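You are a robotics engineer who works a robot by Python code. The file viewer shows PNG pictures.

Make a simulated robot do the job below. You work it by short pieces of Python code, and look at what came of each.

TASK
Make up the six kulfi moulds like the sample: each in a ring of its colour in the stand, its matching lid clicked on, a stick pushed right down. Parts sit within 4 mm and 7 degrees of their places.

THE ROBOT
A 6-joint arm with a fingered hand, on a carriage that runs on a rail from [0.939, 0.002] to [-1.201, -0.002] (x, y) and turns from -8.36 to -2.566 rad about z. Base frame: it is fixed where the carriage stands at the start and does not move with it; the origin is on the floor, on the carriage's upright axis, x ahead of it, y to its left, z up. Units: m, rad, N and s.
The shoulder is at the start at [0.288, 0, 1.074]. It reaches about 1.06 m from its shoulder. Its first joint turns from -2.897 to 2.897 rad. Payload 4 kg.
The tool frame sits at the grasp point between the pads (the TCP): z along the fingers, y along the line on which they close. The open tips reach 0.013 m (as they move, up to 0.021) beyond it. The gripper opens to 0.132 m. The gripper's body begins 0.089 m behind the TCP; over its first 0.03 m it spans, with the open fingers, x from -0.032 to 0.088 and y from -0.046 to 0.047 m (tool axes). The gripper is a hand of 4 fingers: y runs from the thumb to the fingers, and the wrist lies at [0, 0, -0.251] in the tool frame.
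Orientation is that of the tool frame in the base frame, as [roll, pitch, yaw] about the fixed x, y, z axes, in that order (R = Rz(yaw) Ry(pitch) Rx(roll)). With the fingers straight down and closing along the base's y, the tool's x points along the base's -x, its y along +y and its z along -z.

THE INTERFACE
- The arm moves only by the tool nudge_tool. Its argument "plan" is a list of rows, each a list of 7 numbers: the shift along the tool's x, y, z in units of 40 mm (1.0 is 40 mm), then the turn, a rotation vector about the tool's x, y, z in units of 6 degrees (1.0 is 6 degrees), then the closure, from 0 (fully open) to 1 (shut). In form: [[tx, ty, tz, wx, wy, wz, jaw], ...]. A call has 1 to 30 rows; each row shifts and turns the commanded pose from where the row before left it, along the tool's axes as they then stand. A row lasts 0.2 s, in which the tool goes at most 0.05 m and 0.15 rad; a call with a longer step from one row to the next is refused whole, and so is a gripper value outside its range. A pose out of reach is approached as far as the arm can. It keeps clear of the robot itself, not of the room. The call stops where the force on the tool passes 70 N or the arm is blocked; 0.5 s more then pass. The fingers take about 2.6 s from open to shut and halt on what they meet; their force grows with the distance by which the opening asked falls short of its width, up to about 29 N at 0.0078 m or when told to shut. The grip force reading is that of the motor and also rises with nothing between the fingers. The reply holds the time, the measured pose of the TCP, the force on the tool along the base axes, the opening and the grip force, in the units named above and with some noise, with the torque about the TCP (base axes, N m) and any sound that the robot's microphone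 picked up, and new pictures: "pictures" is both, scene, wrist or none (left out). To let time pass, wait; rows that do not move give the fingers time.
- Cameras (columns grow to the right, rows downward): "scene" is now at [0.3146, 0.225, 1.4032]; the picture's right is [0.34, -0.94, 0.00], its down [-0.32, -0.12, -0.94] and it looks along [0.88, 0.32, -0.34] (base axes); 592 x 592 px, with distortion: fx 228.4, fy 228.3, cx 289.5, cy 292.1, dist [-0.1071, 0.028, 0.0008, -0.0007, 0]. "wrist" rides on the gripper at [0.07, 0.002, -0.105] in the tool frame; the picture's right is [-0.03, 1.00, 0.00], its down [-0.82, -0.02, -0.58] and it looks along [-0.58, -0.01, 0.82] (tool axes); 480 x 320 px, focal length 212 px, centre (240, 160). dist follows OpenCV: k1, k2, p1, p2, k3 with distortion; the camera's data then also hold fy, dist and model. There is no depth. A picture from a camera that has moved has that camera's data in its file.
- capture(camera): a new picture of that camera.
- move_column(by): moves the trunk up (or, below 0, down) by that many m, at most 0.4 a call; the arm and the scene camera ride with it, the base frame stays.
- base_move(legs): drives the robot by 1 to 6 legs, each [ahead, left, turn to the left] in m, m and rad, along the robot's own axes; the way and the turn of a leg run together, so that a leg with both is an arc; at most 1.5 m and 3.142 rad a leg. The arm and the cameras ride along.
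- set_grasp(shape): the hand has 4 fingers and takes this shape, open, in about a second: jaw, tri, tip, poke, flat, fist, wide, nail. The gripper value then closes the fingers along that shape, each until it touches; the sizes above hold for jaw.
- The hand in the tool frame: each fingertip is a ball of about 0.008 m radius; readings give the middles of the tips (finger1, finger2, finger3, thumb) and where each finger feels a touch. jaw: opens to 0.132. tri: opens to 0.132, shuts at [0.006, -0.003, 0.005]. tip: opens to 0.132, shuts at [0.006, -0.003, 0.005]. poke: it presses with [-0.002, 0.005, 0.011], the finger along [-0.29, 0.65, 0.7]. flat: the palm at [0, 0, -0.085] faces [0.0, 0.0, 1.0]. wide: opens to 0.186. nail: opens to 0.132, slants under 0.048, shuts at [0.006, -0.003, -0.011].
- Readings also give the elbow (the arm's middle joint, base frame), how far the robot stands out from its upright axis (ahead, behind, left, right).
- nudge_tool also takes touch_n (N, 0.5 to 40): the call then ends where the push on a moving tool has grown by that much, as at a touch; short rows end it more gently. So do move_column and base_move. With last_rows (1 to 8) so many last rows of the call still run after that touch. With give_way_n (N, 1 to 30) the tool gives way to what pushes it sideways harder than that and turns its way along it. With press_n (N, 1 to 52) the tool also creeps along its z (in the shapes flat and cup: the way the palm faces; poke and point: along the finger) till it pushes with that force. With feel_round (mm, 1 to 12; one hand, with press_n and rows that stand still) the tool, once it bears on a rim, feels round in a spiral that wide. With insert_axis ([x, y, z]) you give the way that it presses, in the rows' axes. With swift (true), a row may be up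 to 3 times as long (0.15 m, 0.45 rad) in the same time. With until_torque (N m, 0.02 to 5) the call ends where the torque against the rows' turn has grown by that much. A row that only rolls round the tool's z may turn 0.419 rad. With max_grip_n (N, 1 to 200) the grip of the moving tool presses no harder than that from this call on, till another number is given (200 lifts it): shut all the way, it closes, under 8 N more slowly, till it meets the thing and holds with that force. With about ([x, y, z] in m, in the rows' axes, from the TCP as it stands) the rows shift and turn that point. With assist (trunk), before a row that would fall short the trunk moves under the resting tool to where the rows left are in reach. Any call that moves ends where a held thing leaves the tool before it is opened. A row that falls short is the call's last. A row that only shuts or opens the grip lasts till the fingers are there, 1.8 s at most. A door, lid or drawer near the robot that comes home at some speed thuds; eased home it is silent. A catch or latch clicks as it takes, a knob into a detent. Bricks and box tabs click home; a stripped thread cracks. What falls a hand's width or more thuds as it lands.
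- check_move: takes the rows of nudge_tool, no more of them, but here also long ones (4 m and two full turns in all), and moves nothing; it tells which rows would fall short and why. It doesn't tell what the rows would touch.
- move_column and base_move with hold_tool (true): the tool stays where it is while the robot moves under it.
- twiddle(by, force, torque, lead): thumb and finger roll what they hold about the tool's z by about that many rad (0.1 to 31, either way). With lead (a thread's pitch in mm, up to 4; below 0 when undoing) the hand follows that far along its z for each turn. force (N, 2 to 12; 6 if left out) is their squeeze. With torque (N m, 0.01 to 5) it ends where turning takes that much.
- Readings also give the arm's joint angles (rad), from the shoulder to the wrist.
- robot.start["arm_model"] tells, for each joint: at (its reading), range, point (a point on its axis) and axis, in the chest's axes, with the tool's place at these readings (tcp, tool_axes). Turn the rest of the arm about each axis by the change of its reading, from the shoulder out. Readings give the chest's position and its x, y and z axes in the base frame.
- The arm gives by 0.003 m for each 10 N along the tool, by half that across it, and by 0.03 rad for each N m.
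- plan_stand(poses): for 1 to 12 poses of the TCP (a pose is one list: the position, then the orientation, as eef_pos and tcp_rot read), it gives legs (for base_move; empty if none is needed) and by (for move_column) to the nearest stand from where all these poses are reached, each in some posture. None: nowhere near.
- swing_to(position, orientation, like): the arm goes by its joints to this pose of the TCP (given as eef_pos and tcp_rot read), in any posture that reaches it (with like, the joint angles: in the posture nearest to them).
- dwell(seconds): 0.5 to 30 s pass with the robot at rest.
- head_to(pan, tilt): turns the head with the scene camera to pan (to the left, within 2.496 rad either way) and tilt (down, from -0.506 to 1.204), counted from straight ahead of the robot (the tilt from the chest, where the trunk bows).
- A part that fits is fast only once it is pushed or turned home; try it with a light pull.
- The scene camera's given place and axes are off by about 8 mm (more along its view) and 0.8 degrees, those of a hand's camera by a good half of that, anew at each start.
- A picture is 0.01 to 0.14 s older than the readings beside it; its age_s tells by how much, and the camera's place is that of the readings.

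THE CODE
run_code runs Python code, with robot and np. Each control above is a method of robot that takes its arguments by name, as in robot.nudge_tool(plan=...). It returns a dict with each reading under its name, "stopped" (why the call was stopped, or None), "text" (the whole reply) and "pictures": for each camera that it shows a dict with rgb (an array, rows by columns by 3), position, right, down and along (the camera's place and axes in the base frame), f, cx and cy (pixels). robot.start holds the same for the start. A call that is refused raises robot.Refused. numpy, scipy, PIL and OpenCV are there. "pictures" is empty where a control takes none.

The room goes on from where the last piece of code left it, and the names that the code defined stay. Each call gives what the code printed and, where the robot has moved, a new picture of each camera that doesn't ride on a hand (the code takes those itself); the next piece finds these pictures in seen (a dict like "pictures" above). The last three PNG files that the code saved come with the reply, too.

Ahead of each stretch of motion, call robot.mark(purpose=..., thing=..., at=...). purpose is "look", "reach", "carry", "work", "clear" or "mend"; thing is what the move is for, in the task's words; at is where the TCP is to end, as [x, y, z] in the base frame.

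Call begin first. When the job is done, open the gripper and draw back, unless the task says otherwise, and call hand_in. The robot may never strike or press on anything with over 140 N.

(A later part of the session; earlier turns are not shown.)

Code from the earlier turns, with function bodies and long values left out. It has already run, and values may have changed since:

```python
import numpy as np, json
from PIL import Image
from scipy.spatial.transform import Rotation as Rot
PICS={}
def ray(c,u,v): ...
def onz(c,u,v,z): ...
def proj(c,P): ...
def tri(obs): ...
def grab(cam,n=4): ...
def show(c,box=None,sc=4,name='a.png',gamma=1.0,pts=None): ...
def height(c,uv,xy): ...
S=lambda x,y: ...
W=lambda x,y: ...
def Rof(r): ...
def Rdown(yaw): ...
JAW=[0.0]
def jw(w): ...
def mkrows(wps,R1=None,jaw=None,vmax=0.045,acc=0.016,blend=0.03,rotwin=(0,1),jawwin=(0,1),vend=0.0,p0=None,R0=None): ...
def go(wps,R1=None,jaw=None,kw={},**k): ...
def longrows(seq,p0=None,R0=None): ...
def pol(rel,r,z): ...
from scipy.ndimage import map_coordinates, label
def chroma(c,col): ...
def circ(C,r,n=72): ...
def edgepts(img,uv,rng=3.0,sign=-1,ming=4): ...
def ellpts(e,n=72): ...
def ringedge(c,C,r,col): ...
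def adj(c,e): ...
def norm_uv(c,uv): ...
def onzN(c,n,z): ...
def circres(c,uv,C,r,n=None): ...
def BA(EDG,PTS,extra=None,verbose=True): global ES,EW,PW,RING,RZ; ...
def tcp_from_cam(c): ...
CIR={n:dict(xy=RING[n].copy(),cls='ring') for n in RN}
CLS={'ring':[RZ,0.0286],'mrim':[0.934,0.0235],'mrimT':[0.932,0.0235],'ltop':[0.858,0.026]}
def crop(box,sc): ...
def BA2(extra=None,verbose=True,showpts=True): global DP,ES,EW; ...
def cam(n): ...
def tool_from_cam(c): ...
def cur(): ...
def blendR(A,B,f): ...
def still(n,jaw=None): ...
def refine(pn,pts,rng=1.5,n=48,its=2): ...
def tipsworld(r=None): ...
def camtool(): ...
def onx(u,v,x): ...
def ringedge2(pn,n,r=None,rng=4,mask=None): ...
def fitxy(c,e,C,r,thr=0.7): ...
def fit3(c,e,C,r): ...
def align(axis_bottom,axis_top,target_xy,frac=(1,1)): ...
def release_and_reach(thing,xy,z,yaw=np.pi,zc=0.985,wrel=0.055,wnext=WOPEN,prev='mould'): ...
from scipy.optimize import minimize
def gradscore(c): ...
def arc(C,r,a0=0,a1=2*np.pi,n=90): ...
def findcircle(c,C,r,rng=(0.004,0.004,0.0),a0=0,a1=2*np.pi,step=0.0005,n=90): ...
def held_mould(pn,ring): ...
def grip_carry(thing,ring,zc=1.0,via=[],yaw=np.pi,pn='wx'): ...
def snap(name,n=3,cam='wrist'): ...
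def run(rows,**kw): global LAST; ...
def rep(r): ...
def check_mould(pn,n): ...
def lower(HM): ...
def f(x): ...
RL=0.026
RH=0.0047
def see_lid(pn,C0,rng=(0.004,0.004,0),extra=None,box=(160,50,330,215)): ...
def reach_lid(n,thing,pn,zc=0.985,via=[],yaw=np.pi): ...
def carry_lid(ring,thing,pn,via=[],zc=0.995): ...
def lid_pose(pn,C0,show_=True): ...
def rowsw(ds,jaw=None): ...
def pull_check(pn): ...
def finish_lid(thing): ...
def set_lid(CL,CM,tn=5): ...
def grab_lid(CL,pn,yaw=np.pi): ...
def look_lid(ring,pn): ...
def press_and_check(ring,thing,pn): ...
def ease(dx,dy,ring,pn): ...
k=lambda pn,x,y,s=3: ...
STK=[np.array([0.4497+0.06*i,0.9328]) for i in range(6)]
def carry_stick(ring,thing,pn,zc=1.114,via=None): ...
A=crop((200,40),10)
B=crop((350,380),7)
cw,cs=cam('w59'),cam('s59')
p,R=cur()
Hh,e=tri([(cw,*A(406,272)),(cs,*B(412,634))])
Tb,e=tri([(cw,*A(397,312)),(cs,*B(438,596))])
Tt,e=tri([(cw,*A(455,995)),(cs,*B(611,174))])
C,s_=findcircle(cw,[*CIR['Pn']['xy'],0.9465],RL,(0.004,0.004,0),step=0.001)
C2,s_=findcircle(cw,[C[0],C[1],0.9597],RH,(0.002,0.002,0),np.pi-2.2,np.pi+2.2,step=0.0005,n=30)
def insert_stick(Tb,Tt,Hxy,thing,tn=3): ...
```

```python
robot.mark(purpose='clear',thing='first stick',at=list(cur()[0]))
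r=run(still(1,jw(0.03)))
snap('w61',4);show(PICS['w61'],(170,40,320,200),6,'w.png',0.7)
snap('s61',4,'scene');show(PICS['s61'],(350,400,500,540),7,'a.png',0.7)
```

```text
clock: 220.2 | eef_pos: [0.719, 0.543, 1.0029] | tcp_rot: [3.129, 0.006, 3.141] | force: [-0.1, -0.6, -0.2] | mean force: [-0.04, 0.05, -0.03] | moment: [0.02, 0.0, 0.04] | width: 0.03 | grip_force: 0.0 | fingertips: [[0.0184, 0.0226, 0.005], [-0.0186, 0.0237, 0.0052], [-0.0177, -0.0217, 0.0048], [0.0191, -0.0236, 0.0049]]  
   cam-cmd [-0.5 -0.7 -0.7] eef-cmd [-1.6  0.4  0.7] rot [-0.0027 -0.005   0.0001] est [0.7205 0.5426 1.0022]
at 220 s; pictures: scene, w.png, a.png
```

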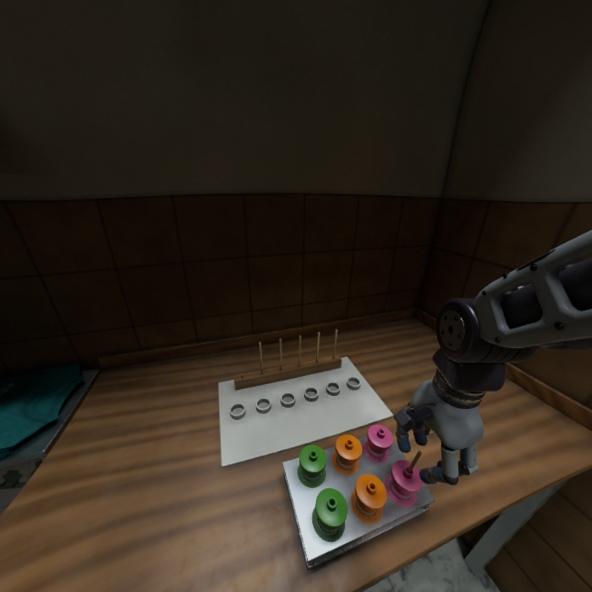

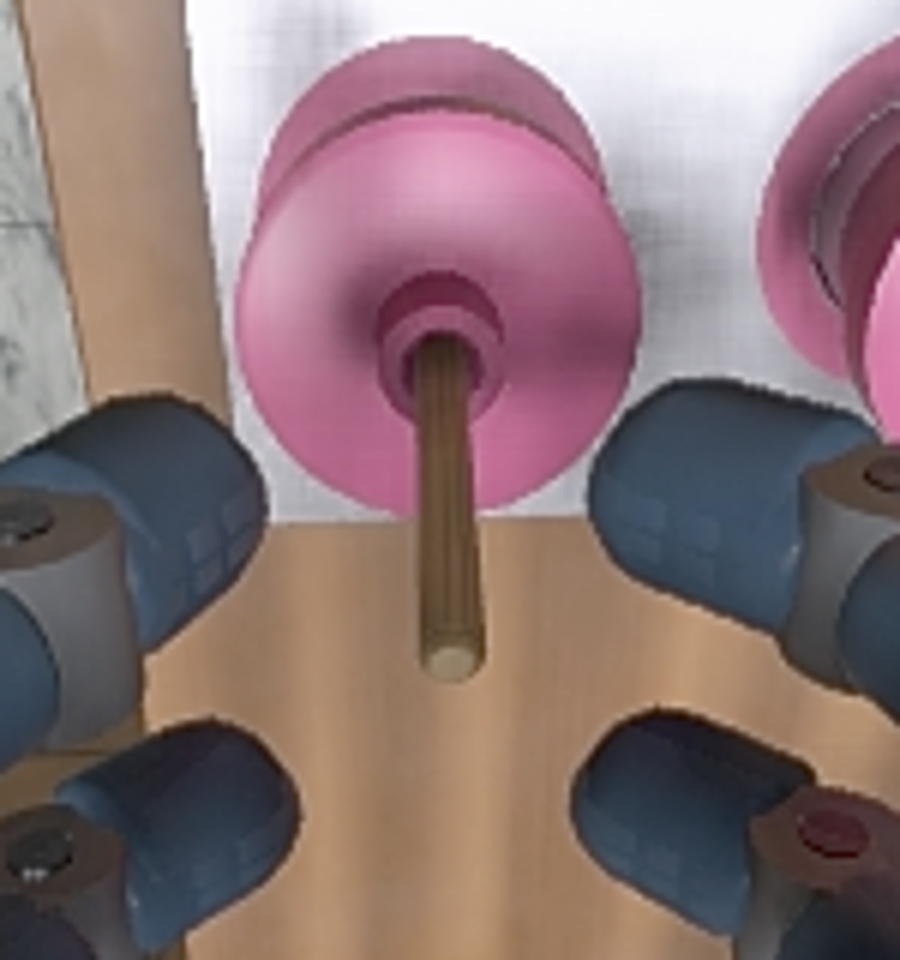

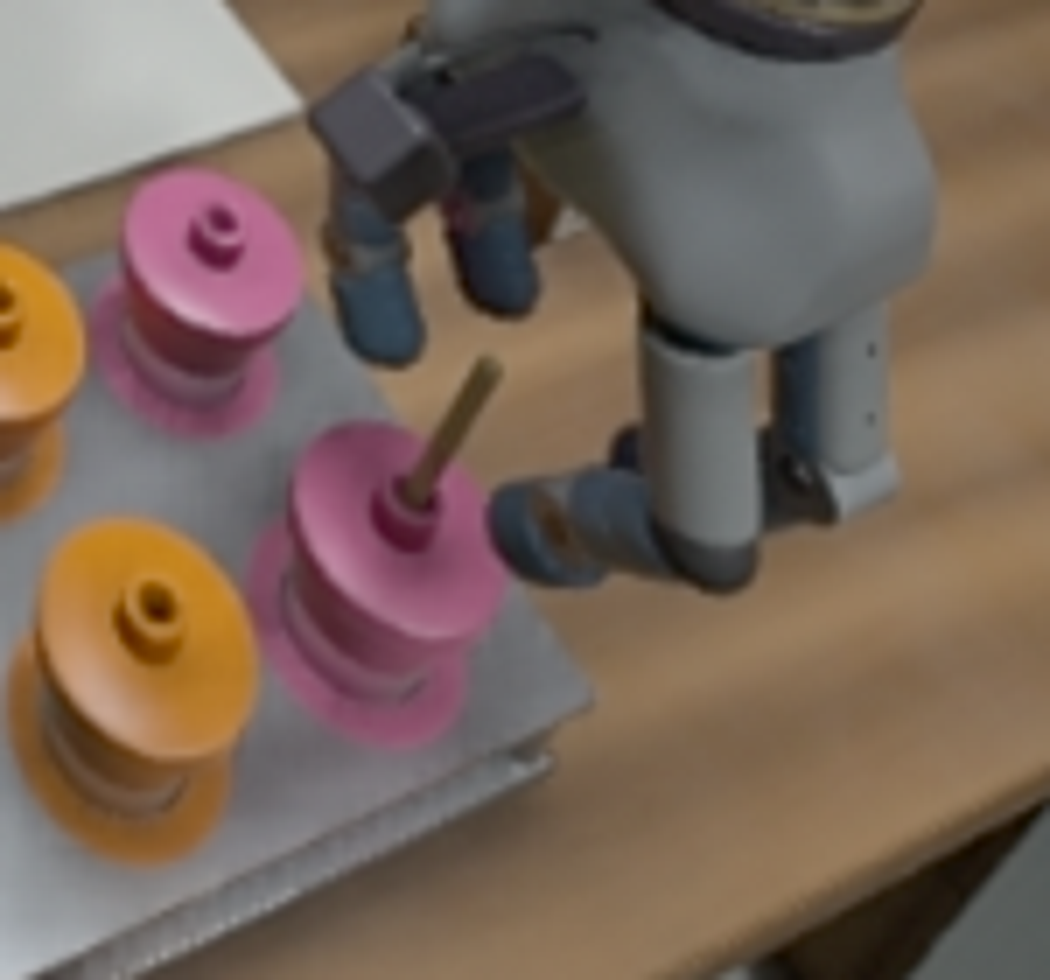

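```python
A=crop((170,40),6);B=crop((350,400),7);cw,cs=cam('w61'),cam('s61')
Tt,e=tri([(cw,*A(452,660)),(cs,*B(490,367))]);print('top',Tt,e)
Hb,e=tri([(cw,*A(443,368)),(cs,*B(412,496))]);print('boss',Hb,e,'out',Tt[2]-Hb[2],'lean deg',np.degrees((Tt-Hb)[:2]/(Tt-Hb)[2]))
print('at boss z',onz(cw,*A(443,366),0.9598),'shaft at boss',onz(cw,*A(443,338),0.9598)+[0.003,0,0])
print(findcircle(cw,[*CIR['Pn']['xy'],0.9465],RL,(0.004,0.004,0),step=0.001),findcircle(cw,[*CIR['Pn']['xy'],CLS['ring'][0]],CLS['ring'][1],(0.003,0.003,0),np.pi-1.0,np.pi+1.0))
# sample again, with the stick taken as upright, from several pictures
for pn in ['w7','w8','w12','w21','w25','w26']:
    print(pn,proj(cam(pn),[[0.9205,0.672,0.9796],[0.9205,0.672,1.0352]]).round(1).tolist())
S0=np.array([0.9205,0.672])
for pn,bx in [('s2',(400,355,470,440))]:
    pass
print(height(cam('w3'),crop((230,215),10)(298,745),S0),height(cam('w3'),crop((230,215),10)(321,1035),S0))
print(height(cam('s2'),crop((400,355),12)(532,325),S0),height(cam('s2'),crop((400,355),12)(613,110),S0))
print(height(cam('s1'),(1261/5-.5,290+135/5-.5),S0),height(cam('s1'),(1258/5-.5,290+65/5-.5),S0))
```

```text
top [0.7105 0.5445 1.0106] [array([ 0.1, -0.5]), array([ 0.1, -0.1])]
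boss [0.7036 0.5452 0.957 ] [array([-0.6,  0.8]), array([-0.4, -0.1])] out 0.053593629547134314 lean deg [ 7.3595 -0.7583]
at boss z [0.7018 0.5456 0.9598] shaft at boss [0.7015 0.5456 0.9598]
(array([0.7025, 0.5456, 0.9465]), np.float64(8.915218659530158)) (array([0.7031, 0.5461, 0.8956]), np.float64(11.819007184000988))
w7 [[351.6, 297.0], [376.1, 358.1]]
w8 [[373.7, 358.4], [411.5, 452.5]]
w12 [[323.6, 332.8], [336.4, 380.8]]
w21 [[279.8, 392.8], [287.1, 462.0]]
w25 [[348.2, 292.4], [371.4, 351.4]]
w26 [[362.2, 330.4], [392.5, 408.3]]
[0.9205 0.6715 0.9794] [0.9205 0.6719 1.0345]
[0.9206 0.6718 0.9803] [0.9201 0.6727 1.037 ]
[0.92   0.6727 0.9773] [0.9208 0.6716 1.0344]
at 220 s; pictures: none, as the robot has not moved
```

```python
def width_profile(pn,v,u0,hw=11):
    a=PICS[pn]['rgb'].astype(float);us=np.arange(u0-hw,u0+hw,0.1)
    pr=np.stack([map_coordinates(a[...,k],[np.full_like(us,v),us],order=1) for k in range(3)],1)
    g=np.linalg.norm(pr[10:]-pr[:-10],axis=1);uu=us[5:-5];out=[]
    for m in (uu<u0-2,uu>u0+2):
        i=np.argmax(g*m);k_=(np.abs(uu-uu[i])<1.3)&(g>0.5*g[i]);w=g[k_]-0.5*g[i];out.append(np.sum(uu[k_]*w)/w.sum())
    return round(out[1]-out[0],2),round((out[0]+out[1])/2,2)
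print('w61',[(v,width_profile('w61',v,244,9)) for v in (108,112,118,128,134,140,144,146,148)])
print('w59',[(v,width_profile('w59',v,u,8)) for v,u in ((72,239.5),(78,240),(90,241),(100,242),(136,245),(138,245))])
print('w58',[(v,width_profile('w58',v,u,8)) for v,u in ((85,240),(95,241),(100,241),(135,244),(137,244))])
for pn,uv in [('w59',(245,138)),('w58',(244,137))]:
    c=cam(pn);p,R=PICS[pn]['tcp'];P=onz(c,*uv,p[2]+(0.0125 if pn=='w59' else 0.0114));print(pn,'depth',(P-c['position'])@c['along'])
for z in (1.008,1.011,1.014,1.017):
    P=onz(cw,*A(452,660),z);print(z,P,'depth',(P-cw['position'])@cw['along'],'scene',(proj(cs,P)[0]-[350-.5,400-.5])*7)
print('boss in scene',(proj(cs,onz(cw,*A(443,365),0.9598))[0]-[350-.5,400-.5])*7)
show(PICS['s61'],(395,440,435,485),22,'a.png',0.7)
```

```text
w61 [(108, (np.float64(14.9), np.float64(243.1))), (112, (np.float64(9.14), np.float64(243.28))), (118, (np.float64(9.39), np.float64(243.79))), (128, (np.float64(10.09), np.float64(244.26))), (134, (np.float64(10.42), np.float64(244.3))), (140, (np.float64(10.5), np.float64(244.67))), (144, (np.float64(11.08), np.float64(244.94))), (146, (np.float64(11.05), np.float64(244.95))), (148, (np.float64(11.13), np.float64(244.94)))]
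w59 [(72, (np.float64(4.82), np.float64(239.11))), (78, (np.float64(5.47), np.float64(239.77))), (90, (np.float64(6.95), np.float64(240.97))), (100, (np.float64(5.31), np.float64(242.86))), (136, (np.float64(11.63), np.float64(244.66))), (138, (np.float64(11.15), np.float64(244.97)))]
w58 [(85, (np.float64(6.55), np.float64(240.22))), (95, (np.float64(7.74), np.float64(240.63))), (100, (np.float64(9.03), np.float64(241.03))), (135, (np.float64(12.2), np.float64(243.63))), (137, (np.float64(11.95), np.float64(244.51)))]
w59 depth 0.10483264587831928
w58 depth 0.10582416372881859
1.008 [0.7125 0.5446 1.008 ] depth 0.11657630437368292 scene [494.17   370.0626]
1.011 [0.7106 0.5445 1.011 ] depth 0.11303531571832935 scene [491.8424 365.7901]
1.014 [0.7087 0.5444 1.014 ] depth 0.10949432706297559 scene [489.4901 361.4716]
1.017 [0.7068 0.5443 1.017 ] depth 0.105953338407622 scene [487.1126 357.1063]
boss in scene [405.0004 490.6941]
at 220 s; pictures: a.png
```

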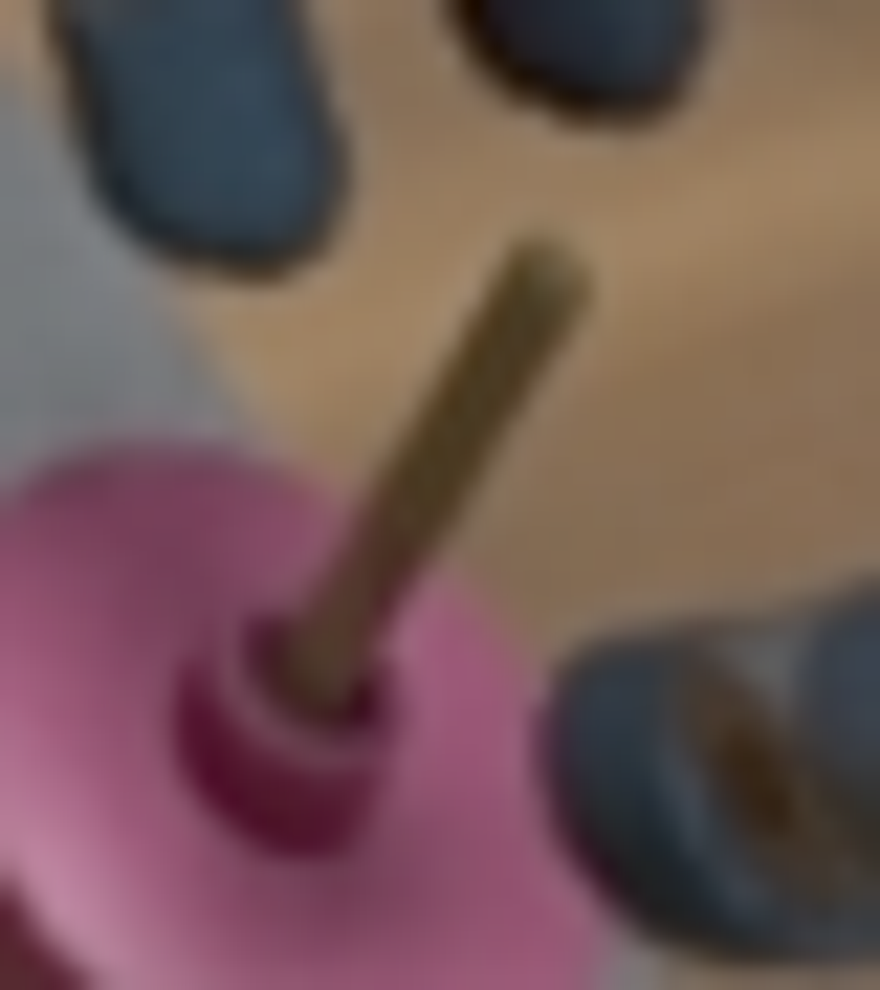

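```python
th=np.radians(6.8);Q=Rot.from_rotvec([0,th,0]).as_matrix()
PIV=np.array([0.7025,0.5455,0.953]);ax=Q@[0,0,1]
G=PIV+ax*0.0445+[0.0003,0,0];G[1]=0.5448
R1=Q@Rdown(np.pi);tgt=G-R1@[0.0184,0.0008,0.005];print(G,tgt)
robot.mark(purpose='mend',thing='first stick',at=list(tgt))
go([tgt],R1,jw(0.018),vmax=0.004,acc=0.004)
snap('w62',3);c=cam('w62');p,R=cur()
show(PICS['w62'],(170,40,320,200),6,'w.png',0.7,proj(c,[p+R@[0.0184,0,z] for z in np.arange(-0.012,0.05,0.004)]))
```

```text
[0.7081 0.5448 0.9972] [0.7269 0.544  1.    ]
clock: 221.3 | eef_pos: [0.7276, 0.5446, 1.0003] | tcp_rot: [3.136, -0.12, 3.141] | force: [0.5, 0.5, 0.5] | moment: [0.02, 0.02, -0.01] | width: 0.021 | grip_force: 1.5 | fingertips: [[0.0174, 0.0158, 0.0049], [-0.0171, 0.0168, 0.0052], [-0.019, -0.0173, 0.0045], [0.0187, -0.0168, 0.0057]]  
   cam-cmd [-0.1  1.  -0.2] eef-cmd [0.7 0.6 0.3] rot [ 0.005   0.0012 -0.0012] est [0.727  0.5443 1.    ]
at 221 s; pictures: scene, w.png
```

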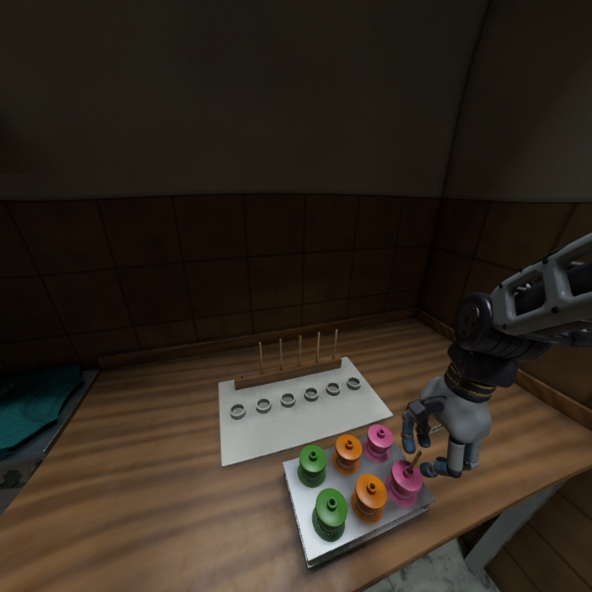

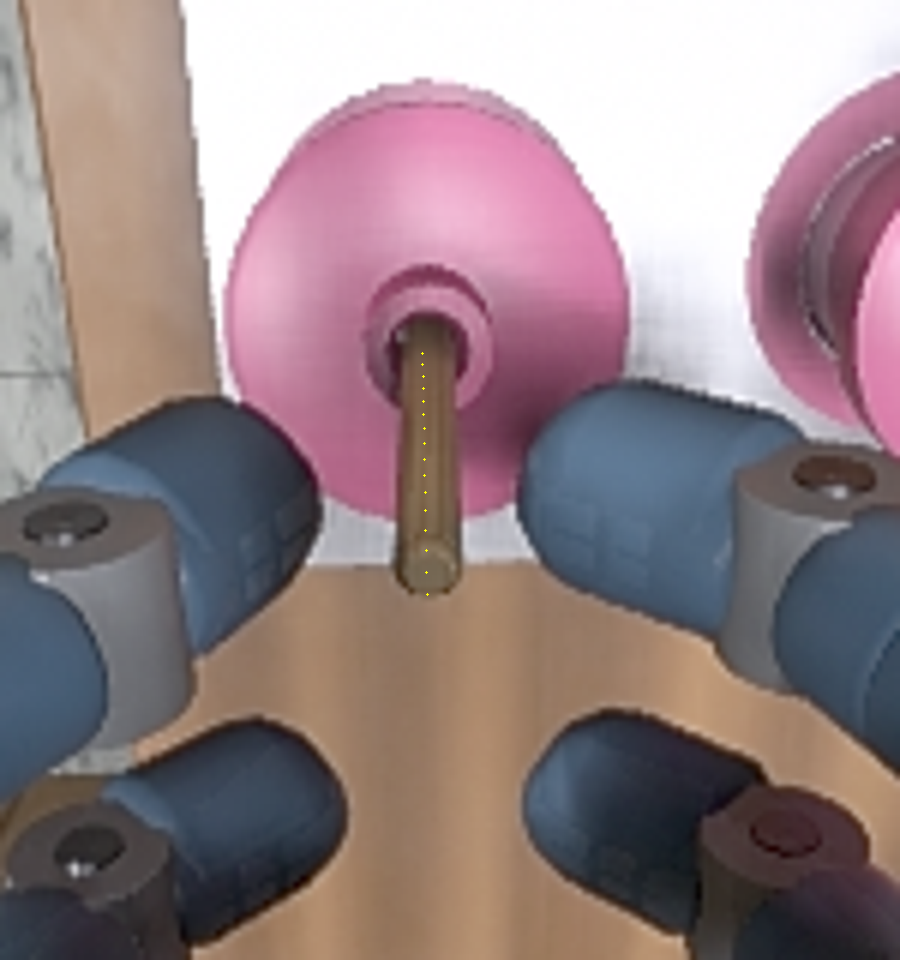

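```python
print('top',tri([(cam('w61'),*A(452,660)),(cam('w62'),*A(429,570))]))
print('boss',onz(cam('w61'),*A(443,365),0.9598),onz(cam('w62'),*A(430,345),0.9598))
r=run(still(1,1.0),max_grip_n=3)
snap('w63',3);c=cam('w63');p,R=cur()
show(PICS['w63'],(170,40,320,200),6,'w.png',0.7,proj(c,[p+R@[0.0184,0,z] for z in np.arange(-0.012,0.05,0.004)]))
```

```text
top (array([0.707 , 0.5444, 1.0166]), [array([ 0.2, -0. ]), array([-0.2,  0. ])])
boss [0.7017 0.5456 0.9598] [0.701  0.5453 0.9598]
clock: 222.8 | eef_pos: [0.7275, 0.5445, 1.0001] | tcp_rot: [3.136, -0.118, -3.142] | force: [-0.3, 0.2, -0.1] | mean force: [-0.08, -0.03, 0.06] | moment: [0.03, -0.01, 0.01] | width: 0.0013 | grip_force: 3.2 | fingertips: [[0.0183, 0.0091, 0.0043], [-0.0183, 0.006, 0.0053], [-0.0178, -0.0053, 0.0049], [0.0186, -0.0091, 0.0047]] | touch: [[0.0184, 0.0017, 0.0048], -, -, [0.0185, -0.0032, 0.0053]]  
   cam-cmd [-0.3  0.6 -0.4] eef-cmd [0.5 0.2 0.1] rot [ 0.0031 -0.0006 -0.0006] est [0.727  0.5443 1.    ]
at 223 s; pictures: scene, w.png
```

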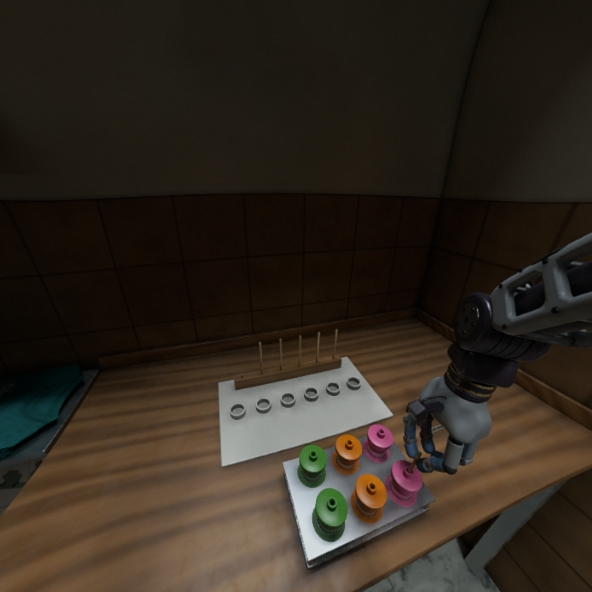

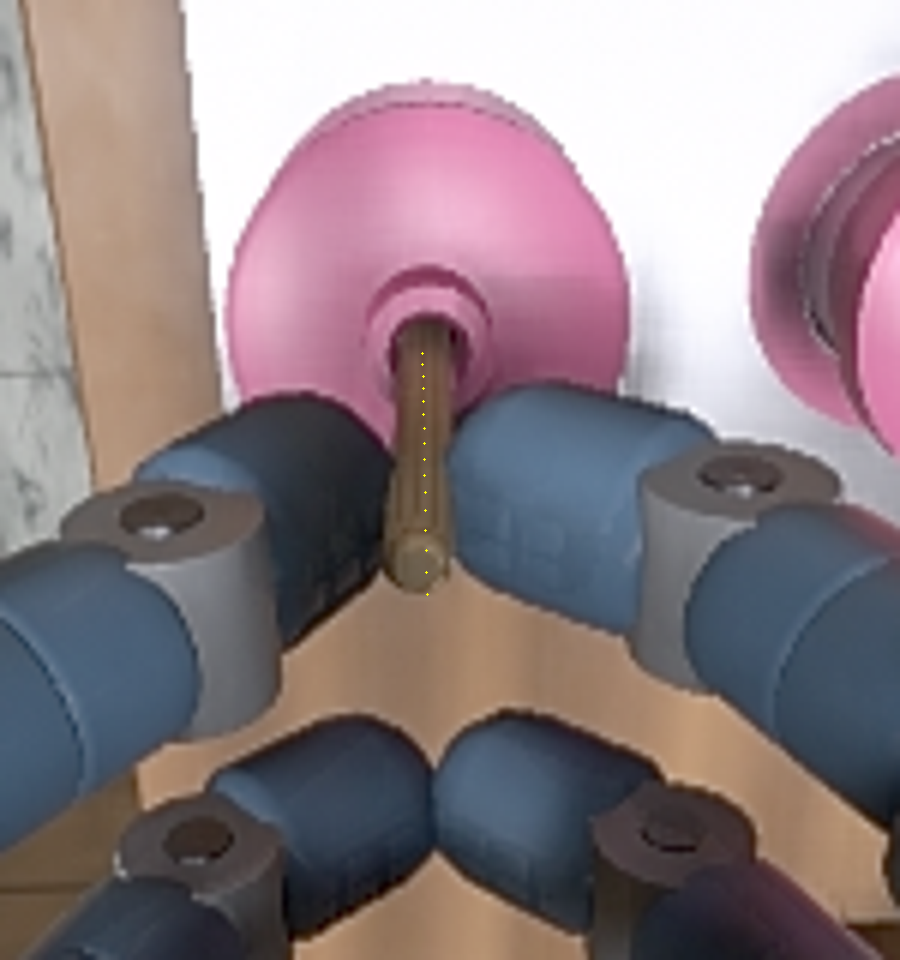

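```python
p,R=cur();g=np.array([0.0186,-0.0007,0.005]);G0=p+R@g
Qf=Rot.from_rotvec([-np.radians(1.0),0,0]).as_matrix()@Rot.from_rotvec([0,-np.radians(7.2),0]).as_matrix()
G1=np.array([0.7013,0.5453,G0[2]+0.0025]);R1=Qf@R;p1=G1-R1@g;print(G0,G1,p1)
rows=mkrows([p+[0,0,0.002],p1],R1,vmax=0.003,acc=0.004,blend=0.001,rotwin=(0.2,1))
rows+=[[*(float(v) for v in R1.T@[0,0,-0.0015]/0.04),0,0,0,1.0]]*5
r=run(rows,touch_n=2)
snap('w64',3);c=cam('w64');p,R=cur()
show(PICS['w64'],(170,40,320,200),6,'w.png',0.7,proj(c,[p+R@[0.0184,0,z] for z in np.arange(-0.012,0.05,0.004)]))
```

```text
[0.708  0.5436 0.9972] [0.7013 0.5453 0.9997] [0.7199 0.5461 1.0048]
clock: 225.0 | eef_pos: [0.7189, 0.5465, 1.0025] | tcp_rot: [-3.124, 0.008, 3.141] | force: [0.7, 0.3, 0.5] | moment: [0.01, 0.01, -0.01] | width: 0.0012 | grip_force: 2.5 | fingertips: [[0.0183, 0.0091, 0.0043], [-0.0183, 0.006, 0.0053], [-0.0178, -0.0053, 0.0049], [0.0186, -0.0091, 0.0047]] | touch: [[0.0191, 0.0024, 0.0047], -, -, [0.0192, -0.0032, 0.0056]] | STOPPED: stopped in row 8: the force on the tool changed by as much as was asked
   cam-cmd [ 0.1 -1.5  0.1] eef-cmd [-1.   0.4 -0.1] rot [-0.0021 -0.0023 -0.0004] est [0.7197 0.5459 1.0026]
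at 225 s; pictures: scene, w.png
```

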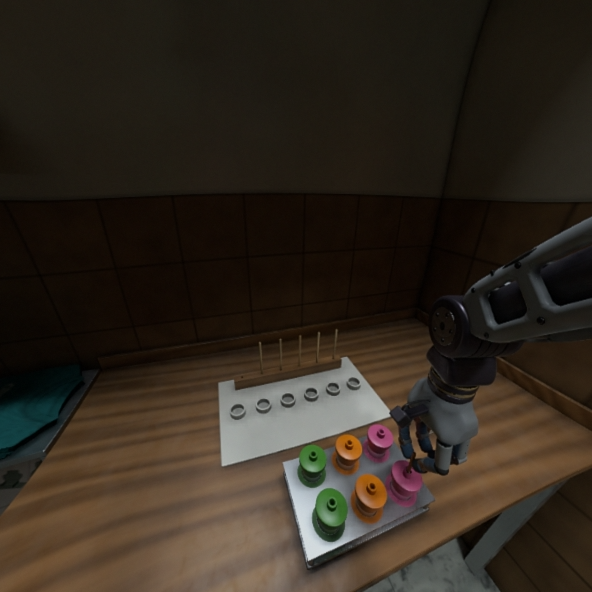

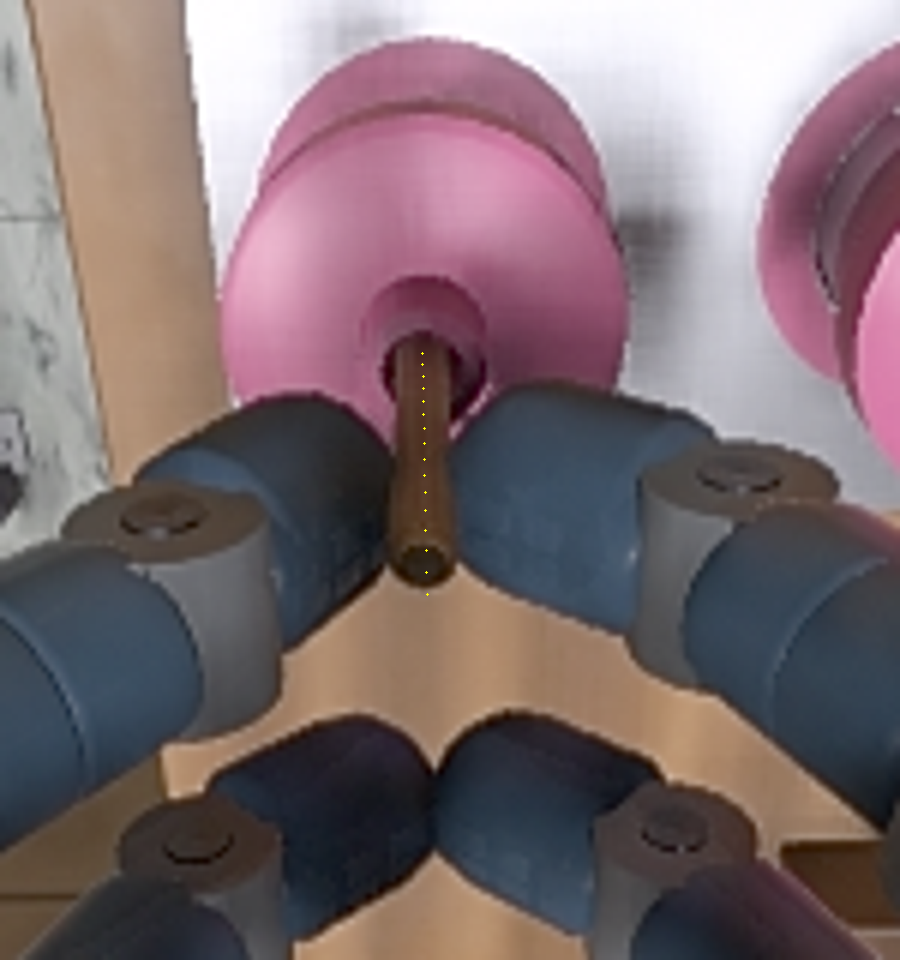

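```python
robot.mark(purpose='clear',thing='first stick',at=[0.72,0.546,1.04])
r=run(still(1,jw(0.026)))
snap('w65',4);c=cam('w65');Hb=np.array([0.7015,0.5452,0.9598])
C,s_=findcircle(c,[*CIR['Pn']['xy'],0.9465],RL,(0.004,0.004,0),step=0.001);print('lid',C)
show(PICS['w65'],(170,40,320,200),6,'w.png',0.7,proj(c,[[C[0]-0.0003,C[1],z] for z in np.arange(0.9598,1.0125,0.0052)]))
snap('s65',4,'scene');show(PICS['s65'],(385,435,435,495),16,'a.png',0.7,proj(cam('s65'),[[0.7024,0.5444,z] for z in np.arange(0.9598,1.0125,0.0052)]))
```

```text
clock: 226.3 | eef_pos: [0.7189, 0.5465, 1.0024] | tcp_rot: [-3.124, 0.008, 3.141] | force: [0.3, -1.0, 0.1] | mean force: [0.02, 0.13, 0.14] | moment: [-0.02, 0.0, 0.01] | width: 0.025 | grip_force: 0.0 | fingertips: [[0.018, 0.02, 0.006], [-0.0173, 0.02, 0.0054], [-0.0185, -0.021, 0.0055], [0.0176, -0.0212, 0.0043]]  
   cam-cmd [ 0.3 -1.3 -0. ] eef-cmd [-0.8  0.6 -0.2] rot [-0.0014 -0.0017 -0.0002] est [0.7197 0.5458 1.0026]
lid [0.7026 0.5452 0.9465]
at 226 s; pictures: scene, w.png, a.png
```

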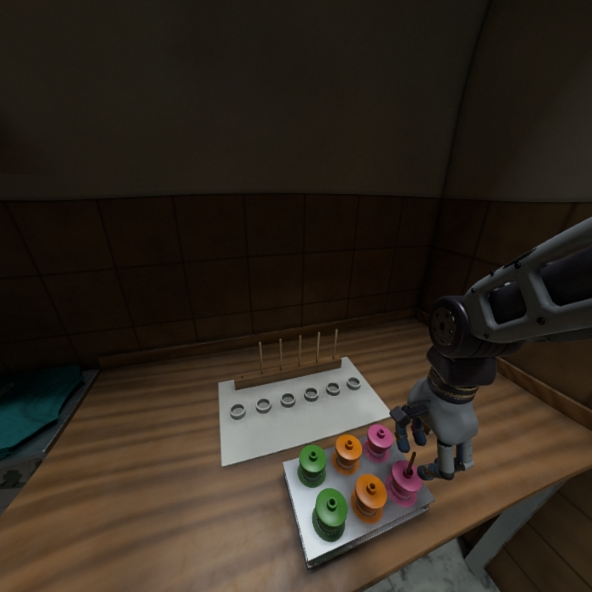

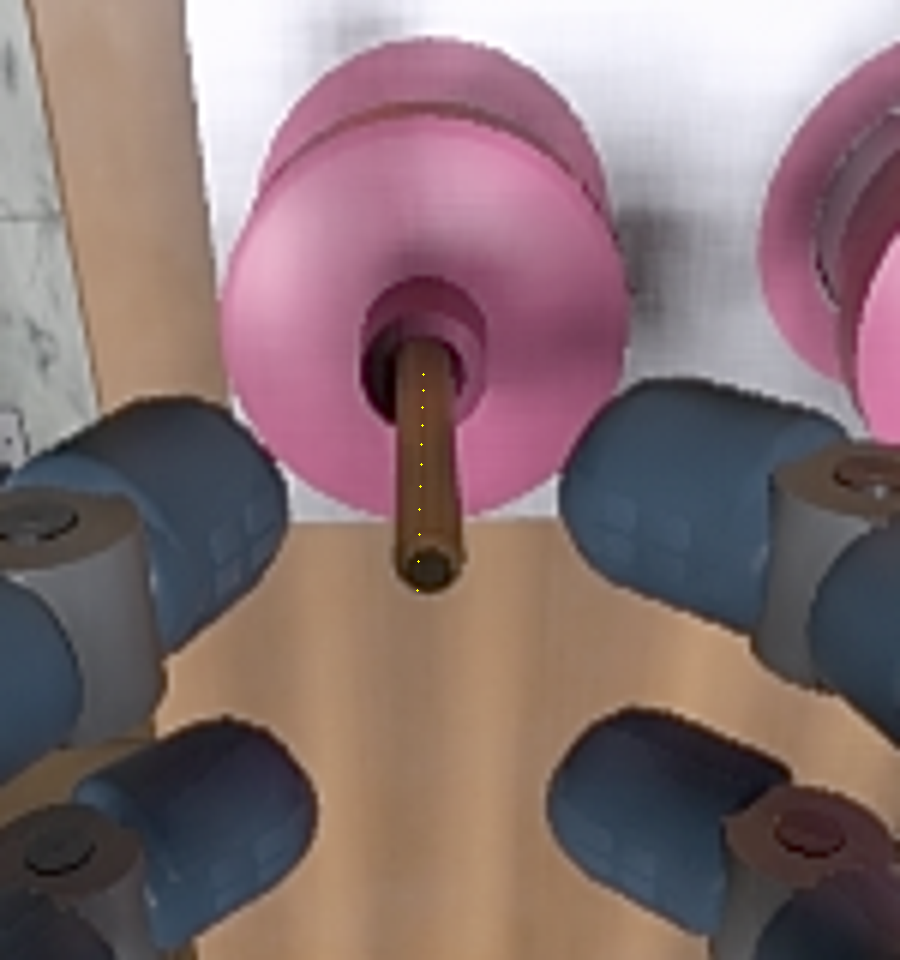

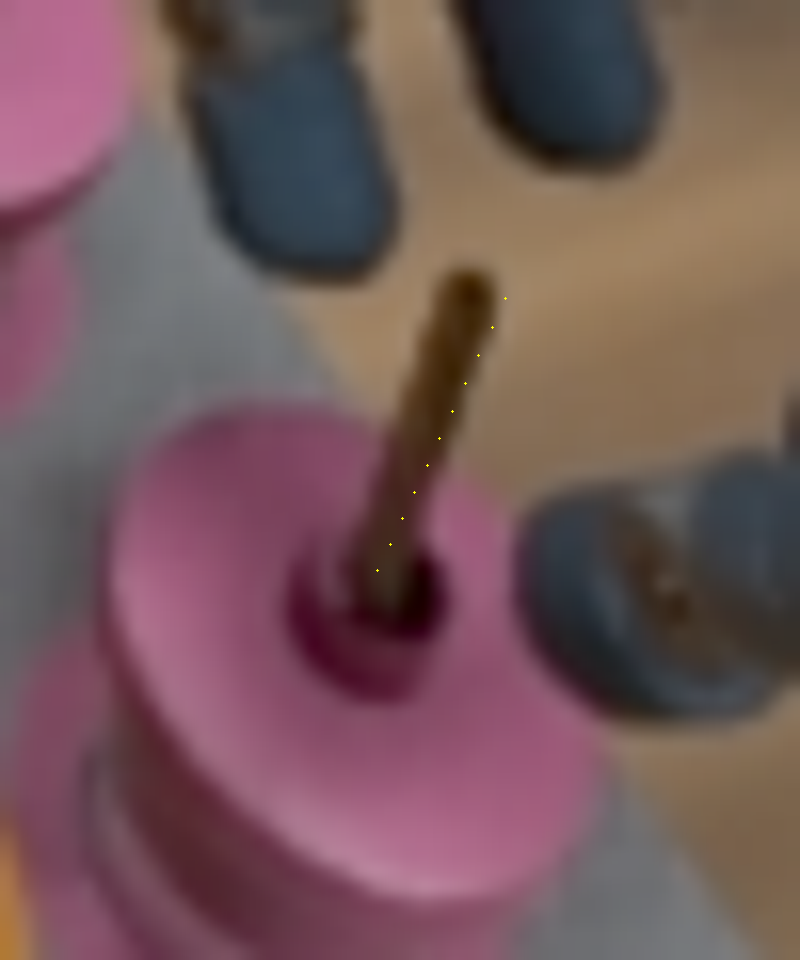

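```python
B=crop((385,435),16);cw,cs=cam('w65'),cam('s65')
print(tri([(cw,*A(428,567)),(cs,*B(467,293))]))
print(tri([(cw,*A(424,374)),(cs,*B(384,582))]))
print('lid in scene',findcircle(cs,[0.7026,0.5452,0.9465],RL,(0.003,0.003,0),step=0.0005))
for z in (1.009,1.012,1.015):
    P=onz(cw,*A(428,567),z);print(z,P,'depth',(P-cw['position'])@cw['along'],'scene',(proj(cs,P)[0]-[385-.5,435-.5])*16)
print([(v,width_profile('w65',v,241,9)) for v in (112,118,124,128,130,132)])
# in-hand check: top of the stick on the line of the pinch
for pn,uv in (('w64',A(422,562)),('w63',A(417,565)),('w58',crop((170,60),6)(447,463)),('w59',crop((200,40),10)(455,995))):
    c=cam(pn);p,R=PICS[pn]['tcp'];o,d=ray(c,*uv);o=R.T@(o-p);d=R.T@d;q=o+d*(0.0186-o[0])/d[0];print(pn,q,p+R@q)
```

```text
(array([0.6997, 0.5463, 1.0115]), [array([ 0.3, -0.9]), array([ 0.3, -0.1])])
(array([0.7044, 0.5449, 0.9552]), [array([-0.4,  0.6]), array([-0.3, -0. ])])
lid in scene (array([0.7024, 0.544 , 0.9465]), np.float64(8.218918130991607))
1.009 [0.7015 0.5461 1.009 ] depth 0.11024495532899398 scene [480.4558 301.5009]
1.012 [0.6999 0.5461 1.012 ] depth 0.10685947503107625 scene [475.5566 289.4986]
1.015 [0.6983 0.5462 1.015 ] depth 0.10347399473315883 scene [470.6103 277.3787]
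[(112, (np.float64(9.96), np.float64(240.49))), (118, (np.float64(10.07), np.float64(240.55))), (124, (np.float64(11.0), np.float64(240.98))), (128, (np.float64(11.1), np.float64(240.97))), (130, (np.float64(11.19), np.float64(241.01))), (132, (np.float64(12.41), np.float64(241.22)))]
w64 [ 0.0186 -0.0004 -0.0065] [0.7011 0.5456 1.009 ]
w63 [ 0.0186 -0.0008 -0.0071] [0.7094 0.5435 1.0092]
w58 [ 0.0186  0.0017 -0.0104] [0.45   0.9342 1.0068]
w59 [ 0.0186  0.0021 -0.0128] [0.7027 0.5462 1.1275]
at 226 s; pictures: none, as the robot has not moved
```

```python
ZT=1.0075
def stick_top(pn,P0_,rng=0.003):
    """round top of a stick near P0_, by its outline"""
    c=cam(pn);sc=gradscore(c);p,R=cur();ang=np.arctan2(R[1,0],R[0,0])
    def pts(P): 
        dn=np.array([0,0,-1.])
        return [proj(c,arc(P,0.0026,ang+np.pi-1.9,ang+np.pi+1.9,20))]+[proj(c,np.array([P+dn*t+s*0.003*R[:,1] for t in np.linspace(0.001,0.006,6)])) for s in(-1,1)]
    def score(x): 
        q=pts(P0_+[x[0]*1e-3,x[1]*1e-3,0]);return 2*sc(q[0],cap=8)+sc(q[1],cap=8)+sc(q[2],cap=8)
    g=np.arange(-rng*1e3,rng*1e3+.01,0.3);b=max((score([x,y]),x,y) for x in g for y in g)
    s=minimize(lambda x:-score(x),b[1:],method='Nelder-Mead',options=dict(xatol=0.02,fatol=0.002,initial_simplex=np.vstack([b[1:],np.array(b[1:])+0.2*np.eye(2)])))
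    P=P0_+[s.x[0]*1e-3,s.x[1]*1e-3,0];return P,np.vstack(pts(P))
def reach_stick(i,thing,pn):
    xy=STK[i]+[0.0188,-0.0003];robot.mark(purpose='reach',thing=thing,at=[*xy,0.997]);p,R=cur()
    rows=mkrows([[p[0],p[1],1.042],[*xy,1.042],[*xy,0.997]],Rdown(np.pi),jw(0.024),blend=0.02,acc=0.013,rotwin=(0.15,0.8))
    t=robot.check_move(plan=rows)['text'].split('\n')[0];assert t.startswith('every'),t
    run(rows);snap(pn,4);P,q=stick_top(pn,np.r_[STK[i],ZT]);p,R=cur();print('top',P,'in tool',R.T@(P-p))
    show(PICS[pn],(205,65,280,160),10,'w.png',0.6,q);return P
P=reach_stick(1,'second stick','w66')
```

```text
clock: 229.8 | eef_pos: [0.5296, 0.9324, 0.9973] | tcp_rot: [-3.136, -0.004, -3.141] | force: [-0.4, 0.5, 0.6] | moment: [0.02, -0.01, 0.0] | width: 0.0249 | grip_force: 0.1 | fingertips: [[0.018, 0.0204, 0.0065], [-0.0188, 0.0206, 0.0047], [-0.018, -0.0198, 0.0046], [0.0176, -0.0212, 0.0043]]  
   cam-cmd [ 1.6  0.2 -1.1] eef-cmd [ 1.1 -0.1  0.3] rot [-0.0048  0.0032 -0.    ] est [0.529  0.9325 0.9969]
top [0.509  0.933  1.0075] in tool [ 0.0199  0.0004 -0.0106]
at 230 s; pictures: scene, w.png
```

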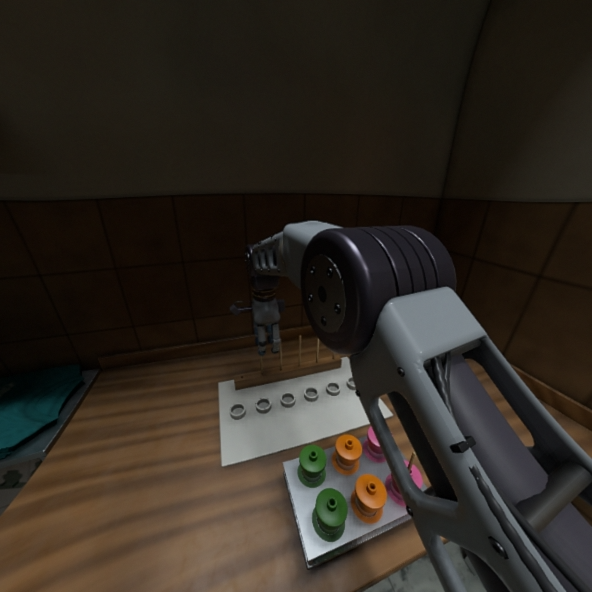

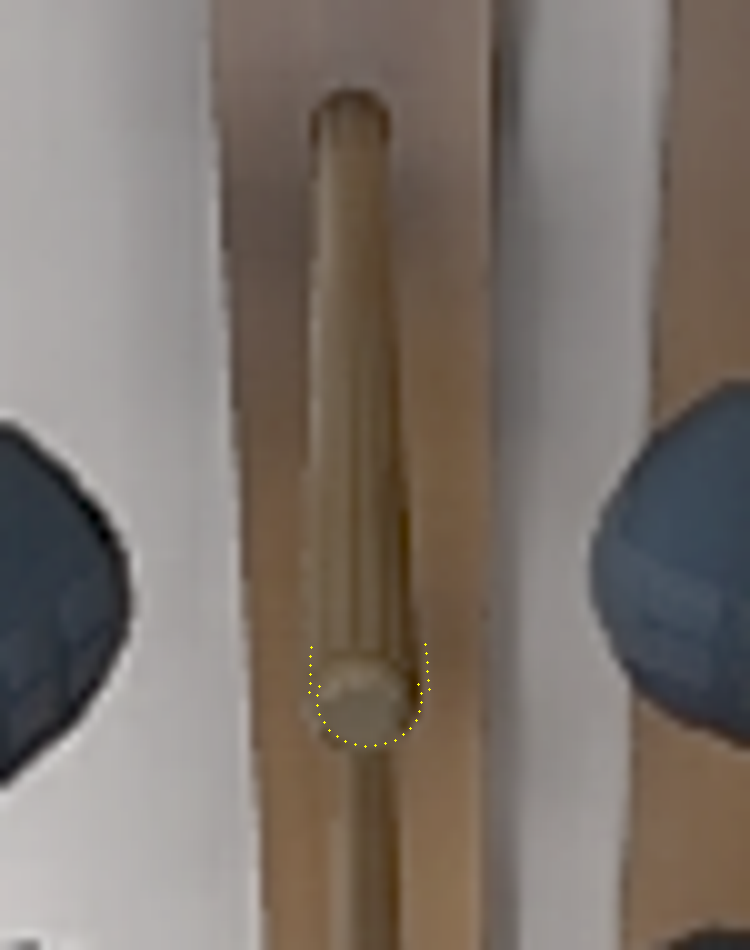

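```python
def pinch_and_carry(ring,thing,pn,via=None):
    r=run(still(1,1.0),max_grip_n=3);assert 'touch' in r['text']
    snap(pn+'g',3)
    carry_stick(ring,thing,pn,via=via)
    a=Image.fromarray((255*(PICS[pn+'g']['rgb']/255.)**0.65).astype(np.uint8)).crop((215,45,275,155)).resize((600,1100),Image.BICUBIC)
    b=Image.fromarray((255*(PICS[pn]['rgb']/255.)**0.65).astype(np.uint8)).crop((215,45,275,155)).resize((600,1100),Image.BICUBIC)
    im=Image.new('RGB',(1200,1100));im.paste(b,(0,0));im.paste(a,(600,0));im.save('w.png')
    cs=cam('s'+pn[1:]);u,v=proj(cs,[*CIR[ring]['xy'],0.96])[0];global BX;BX=(int(u)-25,int(v)-80,int(u)+45,int(v)+20)
    show(PICS['s'+pn[1:]],BX,10,'a.png',0.7);print('box',BX)
pinch_and_carry('On','second stick','w67')
```

```text
clock: 231.3 | eef_pos: [0.5297, 0.9324, 0.9974] | tcp_rot: [-3.138, -0.004, -3.141] | force: [-0.5, 0.6, 0.5] | mean force: [-0.04, 0.07, 0.03] | moment: [-0.02, 0.02, 0.0] | width: 0.0013 | grip_force: 2.9 | fingertips: [[0.0178, 0.0092, 0.0061], [-0.018, 0.0068, 0.0057], [-0.0176, -0.007, 0.0056], [0.0179, -0.0108, 0.0054]] | touch: [[0.0192, 0.0018, 0.0055], -, -, [0.0189, -0.0037, 0.005]]  
   cam-cmd [ 1.3  0.1 -0.8] eef-cmd [ 0.7 -0.1  0.5] rot [-0.002   0.0021  0.    ] est [0.5291 0.9325 0.9969]
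clock: 234.7 | eef_pos: [0.6449, 0.5429, 1.115] | tcp_rot: [-3.138, -0.004, -3.141] | force: [-0.7, -0.3, -0.1] | moment: [0.01, -0.02, 0.01] | width: 0.002 | grip_force: 3.3 | fingertips: [[0.0179, 0.0074, 0.0062], [-0.0169, 0.0057, 0.0062], [-0.0188, -0.0074, 0.005], [0.0181, -0.0101, 0.0048]] | touch: [[0.0194, 0.0018, 0.0054], -, -, [0.0195, -0.0036, 0.0058]]  
   cam-cmd [ 0.3 -1.3 -0.6] eef-cmd [-1.1 -1.1  1. ] rot [-0.0029  0.0031  0.0011] est [0.6459 0.5436 1.1141]
box (347, 405, 417, 505)
at 235 s; pictures: scene, w.png, a.png
```

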